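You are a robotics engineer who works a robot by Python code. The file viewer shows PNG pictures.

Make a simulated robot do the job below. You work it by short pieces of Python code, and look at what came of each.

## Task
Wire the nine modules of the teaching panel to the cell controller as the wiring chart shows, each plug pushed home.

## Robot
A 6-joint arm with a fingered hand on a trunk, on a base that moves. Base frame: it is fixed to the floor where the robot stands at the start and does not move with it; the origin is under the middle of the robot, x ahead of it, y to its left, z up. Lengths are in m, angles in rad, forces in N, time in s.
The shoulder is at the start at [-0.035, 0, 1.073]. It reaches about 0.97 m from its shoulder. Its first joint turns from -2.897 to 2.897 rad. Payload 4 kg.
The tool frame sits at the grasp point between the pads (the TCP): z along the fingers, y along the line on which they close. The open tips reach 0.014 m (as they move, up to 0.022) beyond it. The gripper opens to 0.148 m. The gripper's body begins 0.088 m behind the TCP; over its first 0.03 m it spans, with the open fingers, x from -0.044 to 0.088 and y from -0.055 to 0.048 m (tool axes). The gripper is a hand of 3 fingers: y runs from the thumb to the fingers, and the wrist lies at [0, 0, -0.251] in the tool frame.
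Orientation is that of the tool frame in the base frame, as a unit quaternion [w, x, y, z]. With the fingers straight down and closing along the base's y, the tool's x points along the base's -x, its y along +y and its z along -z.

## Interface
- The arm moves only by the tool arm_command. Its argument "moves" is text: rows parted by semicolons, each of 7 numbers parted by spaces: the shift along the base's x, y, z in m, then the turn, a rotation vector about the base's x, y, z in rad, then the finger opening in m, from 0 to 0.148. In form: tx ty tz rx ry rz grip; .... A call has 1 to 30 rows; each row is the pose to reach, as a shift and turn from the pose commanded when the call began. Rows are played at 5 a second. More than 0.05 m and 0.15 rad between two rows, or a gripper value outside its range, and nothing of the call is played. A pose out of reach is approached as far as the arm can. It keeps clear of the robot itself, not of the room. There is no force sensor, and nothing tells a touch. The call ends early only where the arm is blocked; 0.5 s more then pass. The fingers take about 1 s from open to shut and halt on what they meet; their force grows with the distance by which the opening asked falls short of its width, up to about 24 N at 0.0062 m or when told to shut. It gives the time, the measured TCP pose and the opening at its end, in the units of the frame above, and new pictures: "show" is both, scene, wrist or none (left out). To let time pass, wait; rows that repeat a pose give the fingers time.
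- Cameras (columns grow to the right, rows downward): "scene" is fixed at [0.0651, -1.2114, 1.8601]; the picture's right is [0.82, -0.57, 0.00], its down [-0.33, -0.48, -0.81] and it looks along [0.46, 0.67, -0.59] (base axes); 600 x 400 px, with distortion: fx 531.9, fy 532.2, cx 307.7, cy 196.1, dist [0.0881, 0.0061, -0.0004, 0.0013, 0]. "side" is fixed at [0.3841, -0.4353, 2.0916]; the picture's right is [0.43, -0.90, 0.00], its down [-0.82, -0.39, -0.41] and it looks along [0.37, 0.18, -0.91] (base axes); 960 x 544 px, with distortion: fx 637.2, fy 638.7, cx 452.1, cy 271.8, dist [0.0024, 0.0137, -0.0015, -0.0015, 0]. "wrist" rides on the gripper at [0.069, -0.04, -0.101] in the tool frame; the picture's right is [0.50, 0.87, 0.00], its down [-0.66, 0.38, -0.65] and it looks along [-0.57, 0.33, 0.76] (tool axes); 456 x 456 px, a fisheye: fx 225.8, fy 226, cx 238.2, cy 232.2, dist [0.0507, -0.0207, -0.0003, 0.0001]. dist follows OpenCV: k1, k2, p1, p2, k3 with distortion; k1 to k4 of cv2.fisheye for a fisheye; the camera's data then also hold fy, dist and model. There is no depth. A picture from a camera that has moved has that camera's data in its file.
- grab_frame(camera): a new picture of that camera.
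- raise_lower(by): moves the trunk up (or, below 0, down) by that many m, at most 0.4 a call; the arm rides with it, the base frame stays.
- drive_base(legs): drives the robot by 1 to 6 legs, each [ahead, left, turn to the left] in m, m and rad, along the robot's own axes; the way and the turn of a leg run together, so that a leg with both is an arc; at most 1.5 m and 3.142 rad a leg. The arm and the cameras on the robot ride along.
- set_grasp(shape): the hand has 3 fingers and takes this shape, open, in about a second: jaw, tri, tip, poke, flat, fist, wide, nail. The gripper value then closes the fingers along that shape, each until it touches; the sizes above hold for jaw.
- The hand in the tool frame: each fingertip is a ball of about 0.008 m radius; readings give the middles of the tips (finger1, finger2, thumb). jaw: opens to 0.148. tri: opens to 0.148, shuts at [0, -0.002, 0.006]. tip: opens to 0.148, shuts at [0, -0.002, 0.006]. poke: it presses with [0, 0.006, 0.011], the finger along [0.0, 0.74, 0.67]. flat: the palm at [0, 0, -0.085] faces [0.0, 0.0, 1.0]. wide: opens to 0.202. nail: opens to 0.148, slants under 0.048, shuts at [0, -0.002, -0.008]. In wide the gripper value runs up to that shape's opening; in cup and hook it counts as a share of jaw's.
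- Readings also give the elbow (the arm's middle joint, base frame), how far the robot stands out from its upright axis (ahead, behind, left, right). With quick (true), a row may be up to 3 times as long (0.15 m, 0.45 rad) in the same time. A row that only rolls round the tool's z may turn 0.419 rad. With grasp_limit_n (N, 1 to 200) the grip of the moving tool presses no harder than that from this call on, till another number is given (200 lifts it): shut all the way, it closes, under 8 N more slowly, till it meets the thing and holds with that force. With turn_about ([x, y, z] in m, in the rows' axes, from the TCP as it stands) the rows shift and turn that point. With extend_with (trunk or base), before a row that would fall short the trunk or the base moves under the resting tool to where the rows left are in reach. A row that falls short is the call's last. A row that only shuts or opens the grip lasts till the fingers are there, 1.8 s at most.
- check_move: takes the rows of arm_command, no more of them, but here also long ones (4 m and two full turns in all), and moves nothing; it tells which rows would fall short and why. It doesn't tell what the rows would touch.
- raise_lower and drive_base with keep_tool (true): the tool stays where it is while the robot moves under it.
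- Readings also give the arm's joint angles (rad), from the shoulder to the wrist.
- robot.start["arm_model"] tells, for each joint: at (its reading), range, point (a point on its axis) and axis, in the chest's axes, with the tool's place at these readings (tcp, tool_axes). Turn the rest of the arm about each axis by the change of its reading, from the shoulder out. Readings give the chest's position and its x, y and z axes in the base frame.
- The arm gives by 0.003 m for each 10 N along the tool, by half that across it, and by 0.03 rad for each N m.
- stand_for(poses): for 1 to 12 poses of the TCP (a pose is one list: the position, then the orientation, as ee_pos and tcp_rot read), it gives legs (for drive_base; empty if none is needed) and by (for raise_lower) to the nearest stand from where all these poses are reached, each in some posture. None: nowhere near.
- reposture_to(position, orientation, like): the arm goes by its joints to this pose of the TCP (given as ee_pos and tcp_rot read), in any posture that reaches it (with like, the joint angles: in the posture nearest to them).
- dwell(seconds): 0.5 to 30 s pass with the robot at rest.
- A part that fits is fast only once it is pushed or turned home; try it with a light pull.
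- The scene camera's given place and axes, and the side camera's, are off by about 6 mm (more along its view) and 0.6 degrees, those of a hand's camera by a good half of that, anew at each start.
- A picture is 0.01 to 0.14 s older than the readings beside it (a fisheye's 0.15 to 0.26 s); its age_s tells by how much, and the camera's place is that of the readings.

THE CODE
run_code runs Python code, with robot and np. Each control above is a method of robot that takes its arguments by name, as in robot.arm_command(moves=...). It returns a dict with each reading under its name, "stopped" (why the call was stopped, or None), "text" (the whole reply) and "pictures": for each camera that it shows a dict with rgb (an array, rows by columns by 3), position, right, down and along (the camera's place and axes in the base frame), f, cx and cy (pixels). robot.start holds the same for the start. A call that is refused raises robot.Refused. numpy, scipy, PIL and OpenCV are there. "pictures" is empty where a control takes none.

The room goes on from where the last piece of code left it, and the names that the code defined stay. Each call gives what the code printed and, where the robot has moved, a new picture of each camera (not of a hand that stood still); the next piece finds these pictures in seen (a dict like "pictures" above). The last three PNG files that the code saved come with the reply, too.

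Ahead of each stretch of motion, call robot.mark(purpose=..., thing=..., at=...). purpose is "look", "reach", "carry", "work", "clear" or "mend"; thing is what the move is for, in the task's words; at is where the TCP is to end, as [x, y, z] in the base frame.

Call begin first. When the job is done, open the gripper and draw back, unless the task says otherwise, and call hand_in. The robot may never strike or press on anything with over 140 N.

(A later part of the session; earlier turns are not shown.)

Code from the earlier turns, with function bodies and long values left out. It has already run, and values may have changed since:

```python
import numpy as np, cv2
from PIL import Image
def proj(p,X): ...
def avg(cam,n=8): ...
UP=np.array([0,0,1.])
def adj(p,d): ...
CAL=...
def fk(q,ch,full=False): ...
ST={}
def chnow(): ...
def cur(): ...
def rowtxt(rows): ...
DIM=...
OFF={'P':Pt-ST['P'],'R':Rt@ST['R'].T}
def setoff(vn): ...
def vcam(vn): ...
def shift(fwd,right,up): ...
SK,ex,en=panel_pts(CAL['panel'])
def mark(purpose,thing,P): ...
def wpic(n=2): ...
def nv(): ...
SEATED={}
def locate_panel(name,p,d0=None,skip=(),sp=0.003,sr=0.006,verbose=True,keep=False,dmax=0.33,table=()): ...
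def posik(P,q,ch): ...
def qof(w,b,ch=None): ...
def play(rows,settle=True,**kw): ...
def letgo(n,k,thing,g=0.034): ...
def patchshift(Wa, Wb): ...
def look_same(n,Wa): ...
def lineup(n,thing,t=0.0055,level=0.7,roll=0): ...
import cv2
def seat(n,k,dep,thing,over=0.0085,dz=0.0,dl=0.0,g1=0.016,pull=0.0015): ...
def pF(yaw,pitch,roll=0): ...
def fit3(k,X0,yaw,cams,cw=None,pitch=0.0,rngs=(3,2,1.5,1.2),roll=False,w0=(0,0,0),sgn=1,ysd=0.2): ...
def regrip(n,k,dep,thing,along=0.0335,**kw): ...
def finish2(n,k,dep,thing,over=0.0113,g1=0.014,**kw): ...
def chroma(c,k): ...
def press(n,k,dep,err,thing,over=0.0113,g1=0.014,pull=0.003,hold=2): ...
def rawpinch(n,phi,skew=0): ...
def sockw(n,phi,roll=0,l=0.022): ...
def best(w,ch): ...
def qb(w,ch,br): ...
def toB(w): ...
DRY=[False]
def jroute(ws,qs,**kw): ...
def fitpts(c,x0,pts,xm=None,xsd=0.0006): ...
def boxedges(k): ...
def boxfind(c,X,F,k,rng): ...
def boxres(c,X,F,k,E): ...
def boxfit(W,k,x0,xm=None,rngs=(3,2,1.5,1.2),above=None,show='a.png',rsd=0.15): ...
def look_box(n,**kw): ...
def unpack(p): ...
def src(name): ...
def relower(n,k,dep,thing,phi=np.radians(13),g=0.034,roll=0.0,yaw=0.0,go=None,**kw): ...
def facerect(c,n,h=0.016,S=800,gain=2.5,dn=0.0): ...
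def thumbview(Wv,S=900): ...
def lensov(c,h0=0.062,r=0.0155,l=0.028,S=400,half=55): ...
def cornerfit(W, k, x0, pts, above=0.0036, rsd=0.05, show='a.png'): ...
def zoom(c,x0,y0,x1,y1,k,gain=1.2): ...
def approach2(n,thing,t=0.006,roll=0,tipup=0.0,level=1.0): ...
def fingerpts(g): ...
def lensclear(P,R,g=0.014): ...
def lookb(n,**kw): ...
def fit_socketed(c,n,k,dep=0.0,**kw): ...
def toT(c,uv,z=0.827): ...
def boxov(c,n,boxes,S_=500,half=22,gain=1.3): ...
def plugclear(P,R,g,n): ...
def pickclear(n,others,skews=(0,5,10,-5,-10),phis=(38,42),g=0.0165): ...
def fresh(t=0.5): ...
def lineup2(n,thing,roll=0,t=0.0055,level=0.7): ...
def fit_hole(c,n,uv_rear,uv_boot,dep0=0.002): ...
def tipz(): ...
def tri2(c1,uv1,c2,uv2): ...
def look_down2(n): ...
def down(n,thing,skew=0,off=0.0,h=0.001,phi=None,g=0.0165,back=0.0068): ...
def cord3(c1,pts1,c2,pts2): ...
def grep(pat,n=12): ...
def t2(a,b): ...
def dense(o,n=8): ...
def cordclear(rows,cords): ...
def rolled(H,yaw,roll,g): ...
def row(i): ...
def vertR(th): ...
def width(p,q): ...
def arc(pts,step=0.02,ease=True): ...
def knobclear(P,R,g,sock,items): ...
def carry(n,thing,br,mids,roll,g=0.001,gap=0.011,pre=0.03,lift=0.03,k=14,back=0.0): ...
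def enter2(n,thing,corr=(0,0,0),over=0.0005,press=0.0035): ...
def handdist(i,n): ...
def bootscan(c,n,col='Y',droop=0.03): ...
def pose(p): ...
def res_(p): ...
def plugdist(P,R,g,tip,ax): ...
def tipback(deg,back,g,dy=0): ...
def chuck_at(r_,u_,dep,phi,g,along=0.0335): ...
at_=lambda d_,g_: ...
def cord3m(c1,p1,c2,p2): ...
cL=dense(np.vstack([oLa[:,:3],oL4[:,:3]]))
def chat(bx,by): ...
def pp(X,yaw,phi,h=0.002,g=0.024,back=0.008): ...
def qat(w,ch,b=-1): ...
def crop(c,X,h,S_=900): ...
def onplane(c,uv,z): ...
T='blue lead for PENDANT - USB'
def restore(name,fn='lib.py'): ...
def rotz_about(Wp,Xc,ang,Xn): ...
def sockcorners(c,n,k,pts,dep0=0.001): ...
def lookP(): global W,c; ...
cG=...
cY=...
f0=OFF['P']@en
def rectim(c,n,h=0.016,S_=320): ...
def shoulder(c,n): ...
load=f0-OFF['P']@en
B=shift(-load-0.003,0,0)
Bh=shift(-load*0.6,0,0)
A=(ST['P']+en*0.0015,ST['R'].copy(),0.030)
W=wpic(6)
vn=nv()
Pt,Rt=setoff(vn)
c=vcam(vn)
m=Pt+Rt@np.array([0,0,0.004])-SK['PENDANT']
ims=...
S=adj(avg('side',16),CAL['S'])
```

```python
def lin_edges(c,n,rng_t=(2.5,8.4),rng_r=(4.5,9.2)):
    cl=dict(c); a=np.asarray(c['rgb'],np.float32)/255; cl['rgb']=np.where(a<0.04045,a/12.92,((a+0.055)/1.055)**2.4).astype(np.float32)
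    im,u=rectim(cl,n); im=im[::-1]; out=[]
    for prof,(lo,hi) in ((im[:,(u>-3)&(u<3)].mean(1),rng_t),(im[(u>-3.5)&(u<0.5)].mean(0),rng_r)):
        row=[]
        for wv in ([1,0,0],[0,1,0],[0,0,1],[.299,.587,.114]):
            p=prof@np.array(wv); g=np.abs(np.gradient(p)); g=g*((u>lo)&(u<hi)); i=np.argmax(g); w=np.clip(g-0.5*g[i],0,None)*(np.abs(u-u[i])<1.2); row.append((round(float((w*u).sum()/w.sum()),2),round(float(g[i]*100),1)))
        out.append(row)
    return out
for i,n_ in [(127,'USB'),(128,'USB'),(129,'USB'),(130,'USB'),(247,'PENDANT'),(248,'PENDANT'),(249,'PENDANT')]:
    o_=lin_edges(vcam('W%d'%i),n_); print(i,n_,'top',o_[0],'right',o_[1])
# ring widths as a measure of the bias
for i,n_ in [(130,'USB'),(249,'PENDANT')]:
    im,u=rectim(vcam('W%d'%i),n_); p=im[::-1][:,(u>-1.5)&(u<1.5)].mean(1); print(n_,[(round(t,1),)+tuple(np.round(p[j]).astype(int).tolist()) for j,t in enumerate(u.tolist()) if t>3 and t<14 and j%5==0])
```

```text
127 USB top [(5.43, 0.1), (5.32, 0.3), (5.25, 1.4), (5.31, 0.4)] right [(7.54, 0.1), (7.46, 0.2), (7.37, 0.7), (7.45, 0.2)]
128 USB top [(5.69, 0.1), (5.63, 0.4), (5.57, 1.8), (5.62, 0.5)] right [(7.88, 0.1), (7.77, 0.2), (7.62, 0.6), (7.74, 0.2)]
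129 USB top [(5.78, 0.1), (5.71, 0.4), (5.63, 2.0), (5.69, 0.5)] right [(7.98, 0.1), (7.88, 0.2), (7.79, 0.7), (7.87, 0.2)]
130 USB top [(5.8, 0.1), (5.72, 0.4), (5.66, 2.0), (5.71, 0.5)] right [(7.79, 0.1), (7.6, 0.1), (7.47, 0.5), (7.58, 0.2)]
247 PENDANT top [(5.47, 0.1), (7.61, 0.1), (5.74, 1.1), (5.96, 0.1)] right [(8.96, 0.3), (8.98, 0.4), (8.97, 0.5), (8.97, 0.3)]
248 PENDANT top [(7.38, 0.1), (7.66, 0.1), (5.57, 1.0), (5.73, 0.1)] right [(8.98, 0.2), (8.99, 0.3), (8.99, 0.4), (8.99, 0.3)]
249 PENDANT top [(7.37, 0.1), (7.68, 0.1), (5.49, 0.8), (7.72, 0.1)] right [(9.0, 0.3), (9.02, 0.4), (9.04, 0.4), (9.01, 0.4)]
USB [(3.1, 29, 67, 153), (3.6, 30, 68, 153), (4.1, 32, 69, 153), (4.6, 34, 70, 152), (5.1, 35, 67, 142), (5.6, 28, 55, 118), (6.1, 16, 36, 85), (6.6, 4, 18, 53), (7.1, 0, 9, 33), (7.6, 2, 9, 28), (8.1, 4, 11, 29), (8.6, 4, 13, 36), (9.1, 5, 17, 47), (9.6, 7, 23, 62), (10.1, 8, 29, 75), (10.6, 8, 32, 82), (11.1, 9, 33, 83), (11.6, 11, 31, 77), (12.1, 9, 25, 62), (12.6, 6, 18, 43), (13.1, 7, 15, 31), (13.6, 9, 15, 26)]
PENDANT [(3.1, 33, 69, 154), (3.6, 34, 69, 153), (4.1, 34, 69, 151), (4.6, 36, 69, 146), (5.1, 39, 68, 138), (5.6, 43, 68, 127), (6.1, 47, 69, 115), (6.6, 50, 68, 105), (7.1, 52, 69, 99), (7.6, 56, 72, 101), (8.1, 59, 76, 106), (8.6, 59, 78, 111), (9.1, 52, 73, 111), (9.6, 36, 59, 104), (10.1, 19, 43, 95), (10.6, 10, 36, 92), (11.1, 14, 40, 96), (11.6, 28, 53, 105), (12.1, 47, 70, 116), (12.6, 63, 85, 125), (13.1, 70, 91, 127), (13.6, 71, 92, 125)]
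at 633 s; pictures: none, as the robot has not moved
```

```python
SEATED['PENDANT']='B'
ch=chnow(); A=cur(); w1=(A[0]-en*0.028+UP*0.024,A[1],0.030); w2=(A[0]-en*0.075+UP*0.065,A[1],0.034)
qs=[qof(w,-1) for w in (A,w1,w2)]; P3=np.array([0.72,-0.12,1.12]); q=posik(P3,qs[-1].copy(),ch); w3=(P3,fk(q,ch)[1],0.09); qs.append(q)
DRY[0]=True; rows=jroute([A,w1,w2,w3],qs,k=12); DRY[0]=False
print(cordclear(rows,[dense(cG[:,:3]),dense(cY[:,:3]),cL]).T); print([ (np.round(r_[0],3).tolist(),round(r_[2],3)) for r_ in rows])
t=robot.check_move(moves=rowtxt(rows))['text']; print(t)
if t.startswith('every row') and cordclear(rows,[dense(cG[:,:3]),dense(cY[:,:3])]).min()>8:
    mark('clear',T,w3[0]); r=play(rows); fresh()
```

```text
rows 8 clear [0.168 0.037 0.349 0.66 ] margin 0.21 min|q6| 0.92 end q [-0.94  0.05  0.    2.36  0.94 -0.98  2.52]
[[ 96 126 165 200 233 267 290 301]
 [ 27  52  76  97 121 151 173 184]
 [166 186 215 249 284 320 344 356]
 [ 30  51  73 103 135 169 192 204]
 [119 143 176 203 227 251 267 275]
 [107 115 133 146 150 161 170 176]]
[([0.896, -0.053, 1.015], np.float64(0.03)), ([0.873, -0.055, 1.035], np.float64(0.031)), ([0.845, -0.058, 1.06], np.float64(0.033)), ([0.814, -0.069, 1.078], np.float64(0.044)), ([0.783, -0.086, 1.092], np.float64(0.059)), ([0.751, -0.103, 1.106], np.float64(0.075)), ([0.73, -0.114, 1.115], np.float64(0.085)), ([0.72, -0.12, 1.12], np.float64(0.09))]
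every row is in reach
fingertips at the last pose, as now bent (base frame): [[0.727, -0.14, 1.107], [0.719, -0.1, 1.107], [0.732, -0.118, 1.141]]
t 635.0 err [ 1.5 -0.7  0.5] [ 1.  1. -0.] gap 0.0902 tips [[45.1, 26.3, 5.7], [-45.3, 26.6, 6.1], [-0.3, -53.0, 5.8]] q [-0.93, 0.04, 0.0, 2.35, 0.94, -0.97, 2.52]
at 636 s; pictures: scene, wrist, side
```

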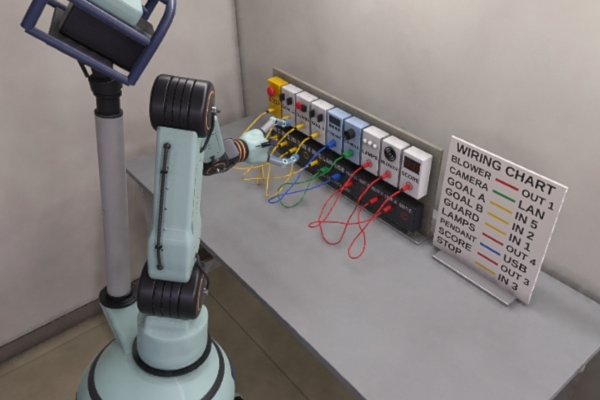

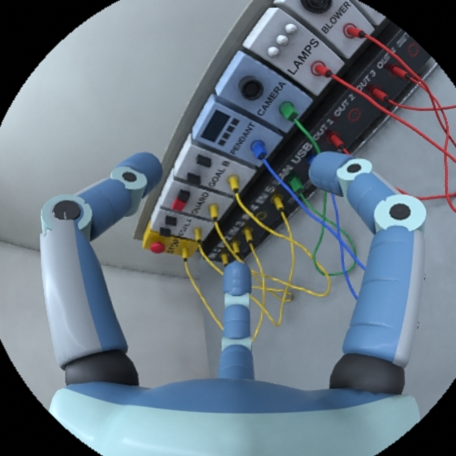

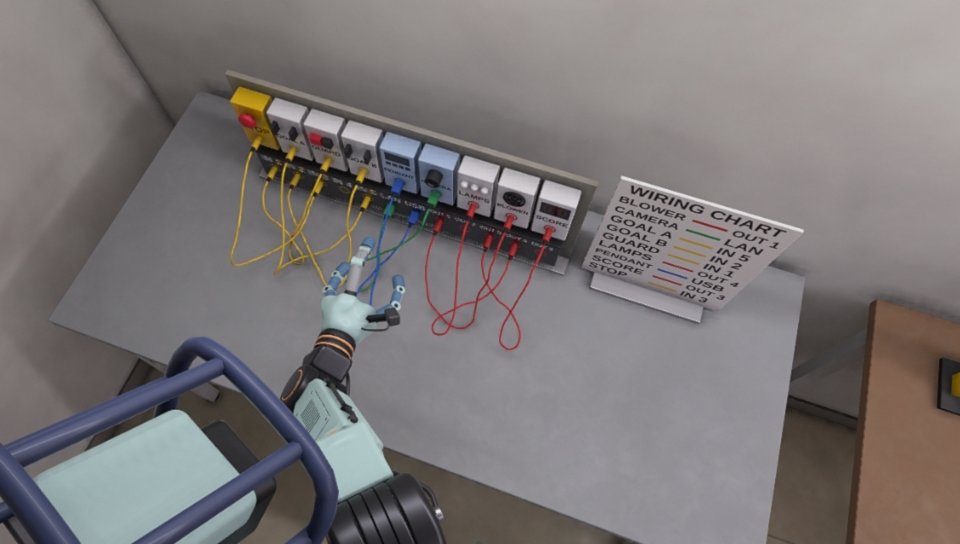

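```python
S=adj(avg('side',20),CAL['S']); C=adj(avg('scene',12),CAL['C'])
order=['STOP','GOALA','GUARD','GOALB','PENDANT','CAMERA','LAMPS','BLOWER','SCORE','IN1','IN2','IN3','IN5','LAN','USB','OUT1','OUT3','OUT4']
for n_ in order:
    try: print(n_,SEATED[n_],np.round(bootscan(S,n_,SEATED[n_]),1))
    except Exception as e: print(n_,'ERR',repr(e))
crop(S['rgb'],220,80,410,300,6,'a.png',gain=1.2); crop(S['rgb'],370,130,590,360,6,'b.png',gain=1.2)
# plugs seen in the plane through the socket axis, with the home position of the rear of the body marked
def axisview(c,n,k,S_=240):
    u=np.linspace(-0.015,0.015,S_//2); v=np.linspace(-0.012,0.048,S_); U_,V_=np.meshgrid(u,v); top=DIM[k].get('H',DIM[k].get('D',0.012))/2 if k in 'BG' else 0.0
    P=SK[n]+U_[...,None]*ex-V_[...,None]*en+UP*top
    uv=proj(c,P.reshape(-1,3)).reshape(S_,S_//2,2).astype(np.float32); im=cv2.remap(np.asarray(c['rgb'],np.float32),uv[...,0],uv[...,1],cv2.INTER_CUBIC); im=np.clip(im*1.3,0,255).astype(np.uint8).copy()
    for t in (0,DIM[k]['L']): y=int((t+0.012)/0.06*S_); cv2.line(im,(0,y),(14,y),(255,255,255),1); cv2.line(im,(S_//2-14,y),(S_//2,y),(255,255,255),1)
    cv2.putText(im,n,(2,12),0,0.45,(0,255,255)); return im
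ims=[axisview(S,n_,SEATED[n_],360) for n_ in order]; Image.fromarray(np.vstack([np.hstack(ims[:9]),np.hstack(ims[9:])])).save('c.png')
```

```text
STOP Y [25.6 31.6]
GOALA Y [25.8 31.8]
GUARD Y [25.8 32. ]
GOALB Y [25.4 31.4]
PENDANT B [25.2 31.4]
CAMERA G [25.6 33.4]
LAMPS R [25.4 32. ]
BLOWER R [25.2 31.6]
SCORE R [25.2 31.4]
IN1 Y [26.6 32.8]
IN2 Y [26.8 32.4]
IN3 Y [26.6 32.6]
IN5 Y [26.2 32.2]
LAN G [24.8 34.4]
USB B [25.6 32.2]
OUT1 R [26.  32.2]
OUT3 R [25.2 32.2]
OUT4 R [26. 32.]
at 636 s; pictures: a.png, b.png, c.png
```

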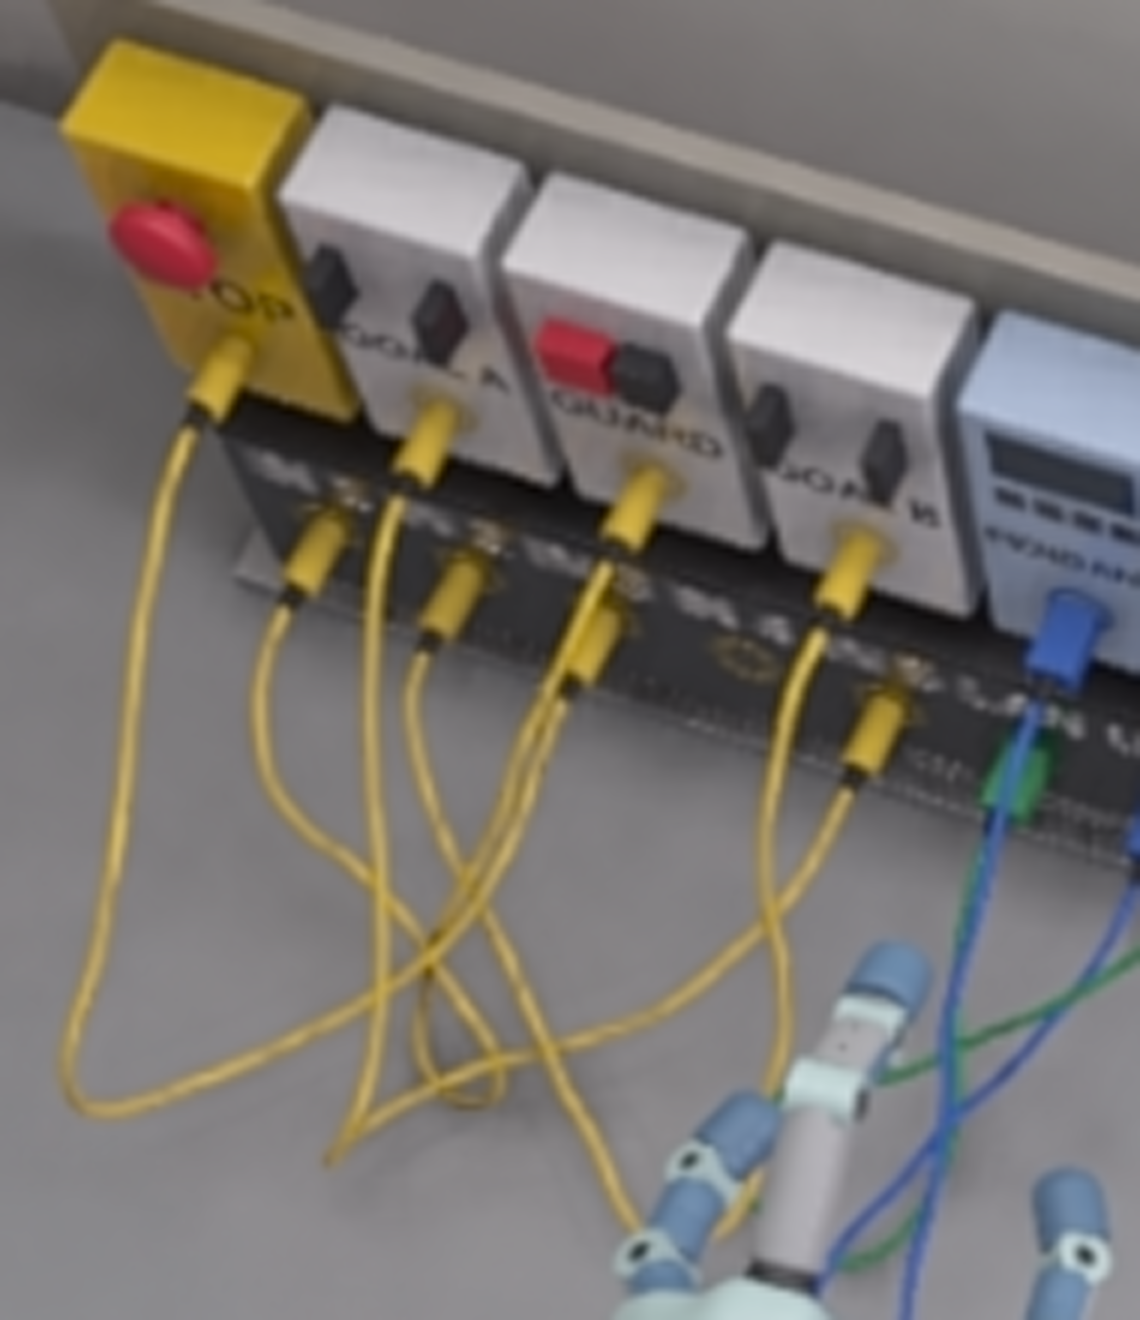

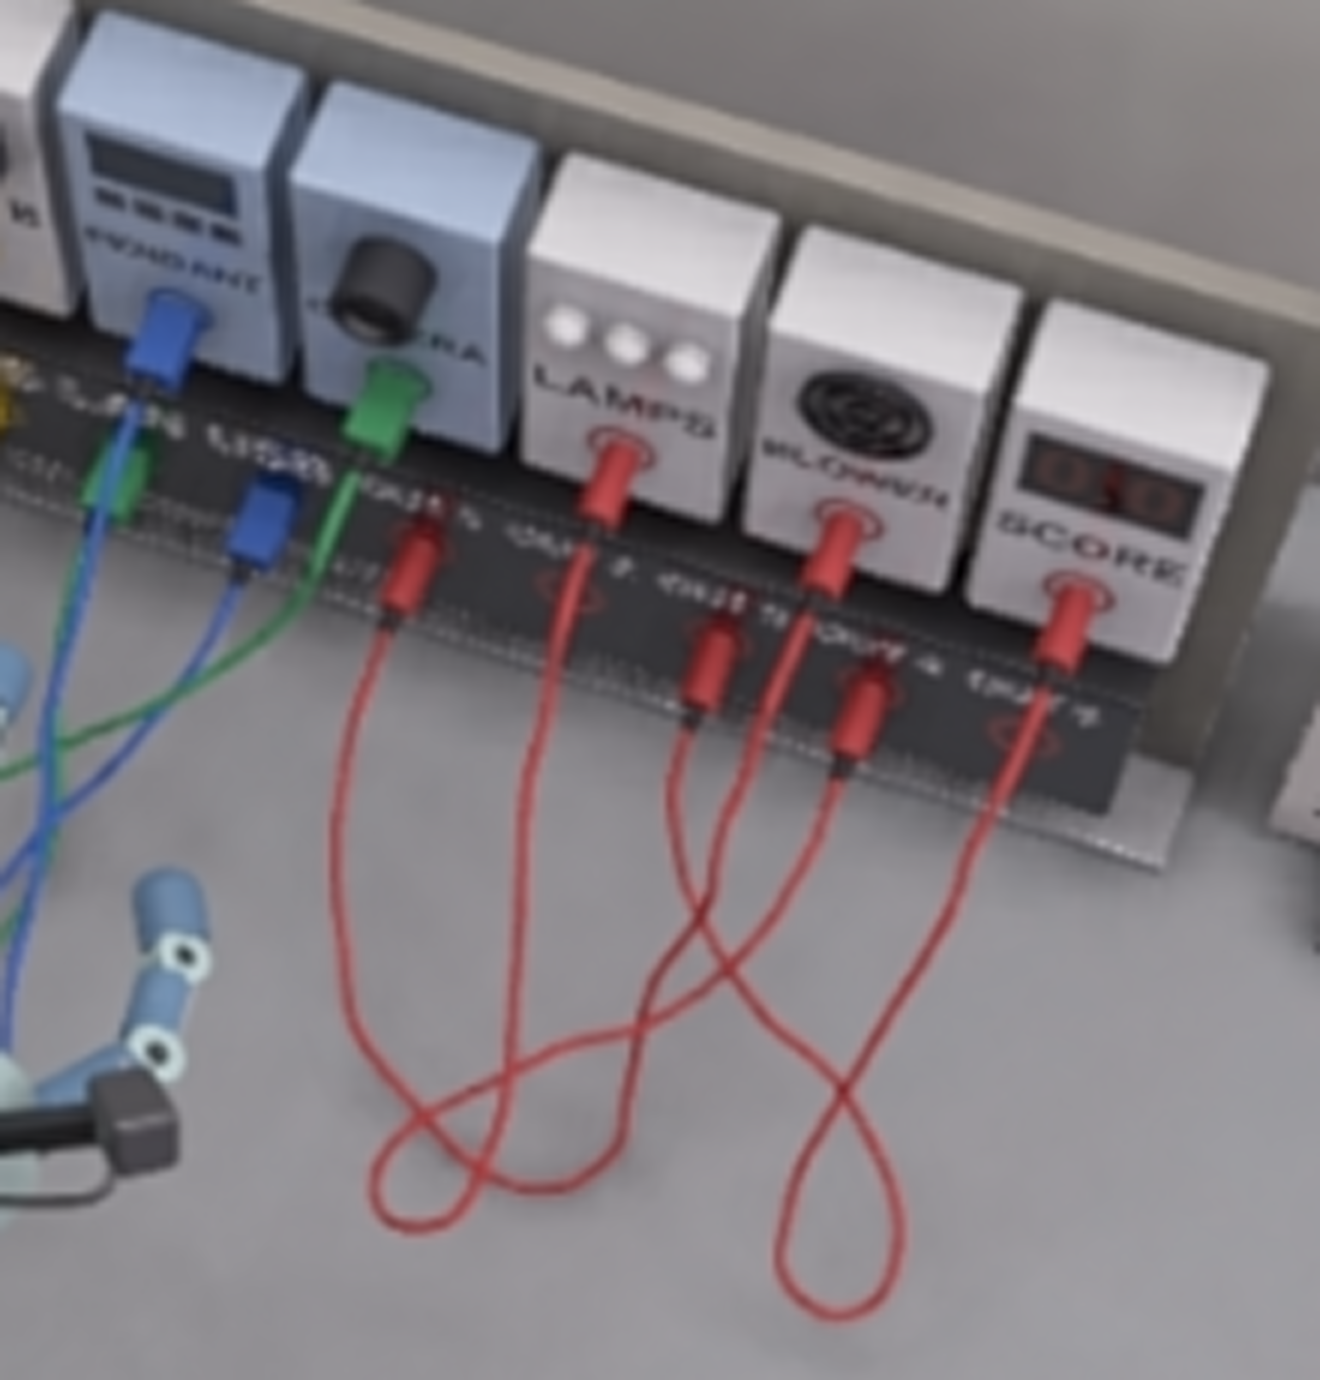

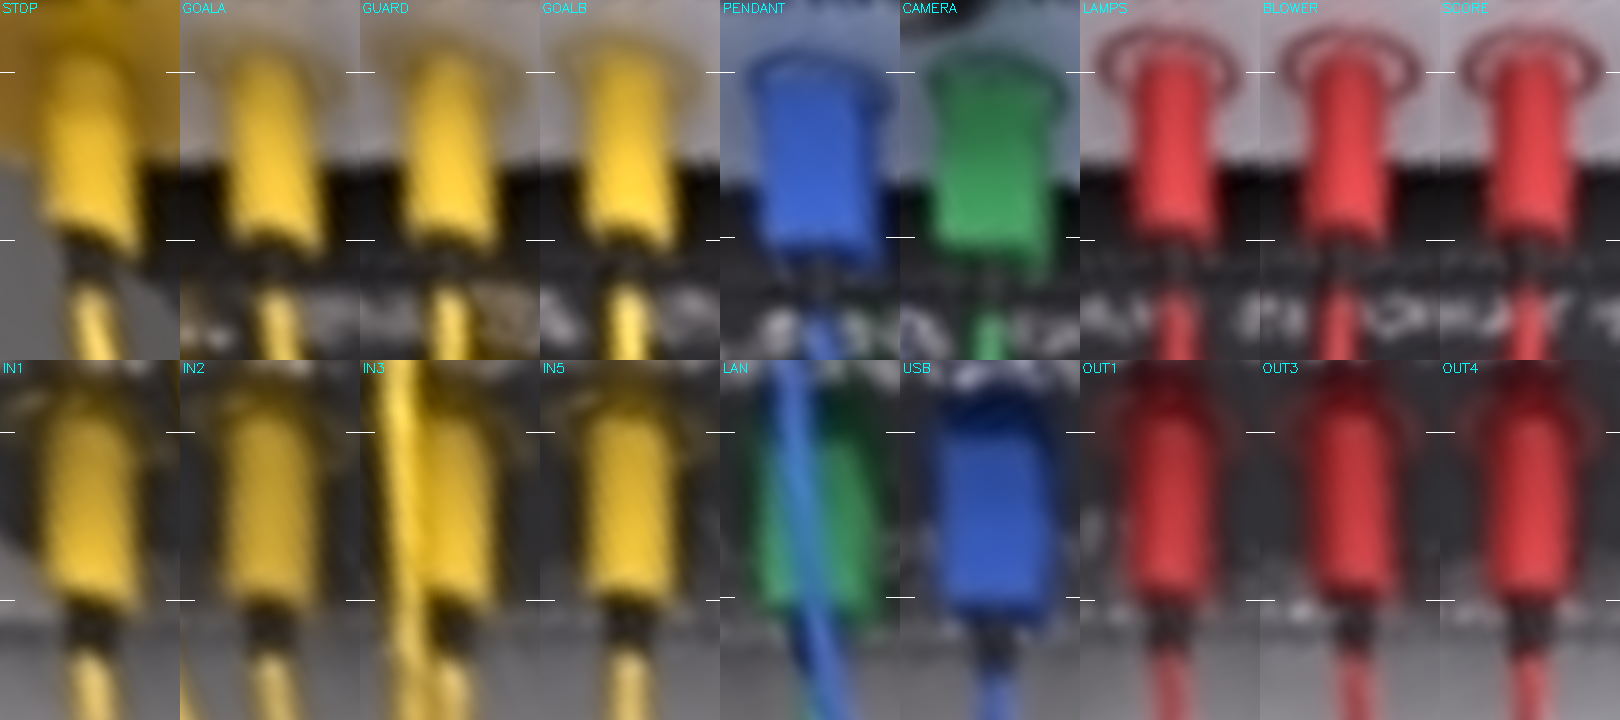

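Request:
hand_in()

```text
Handed in.
```

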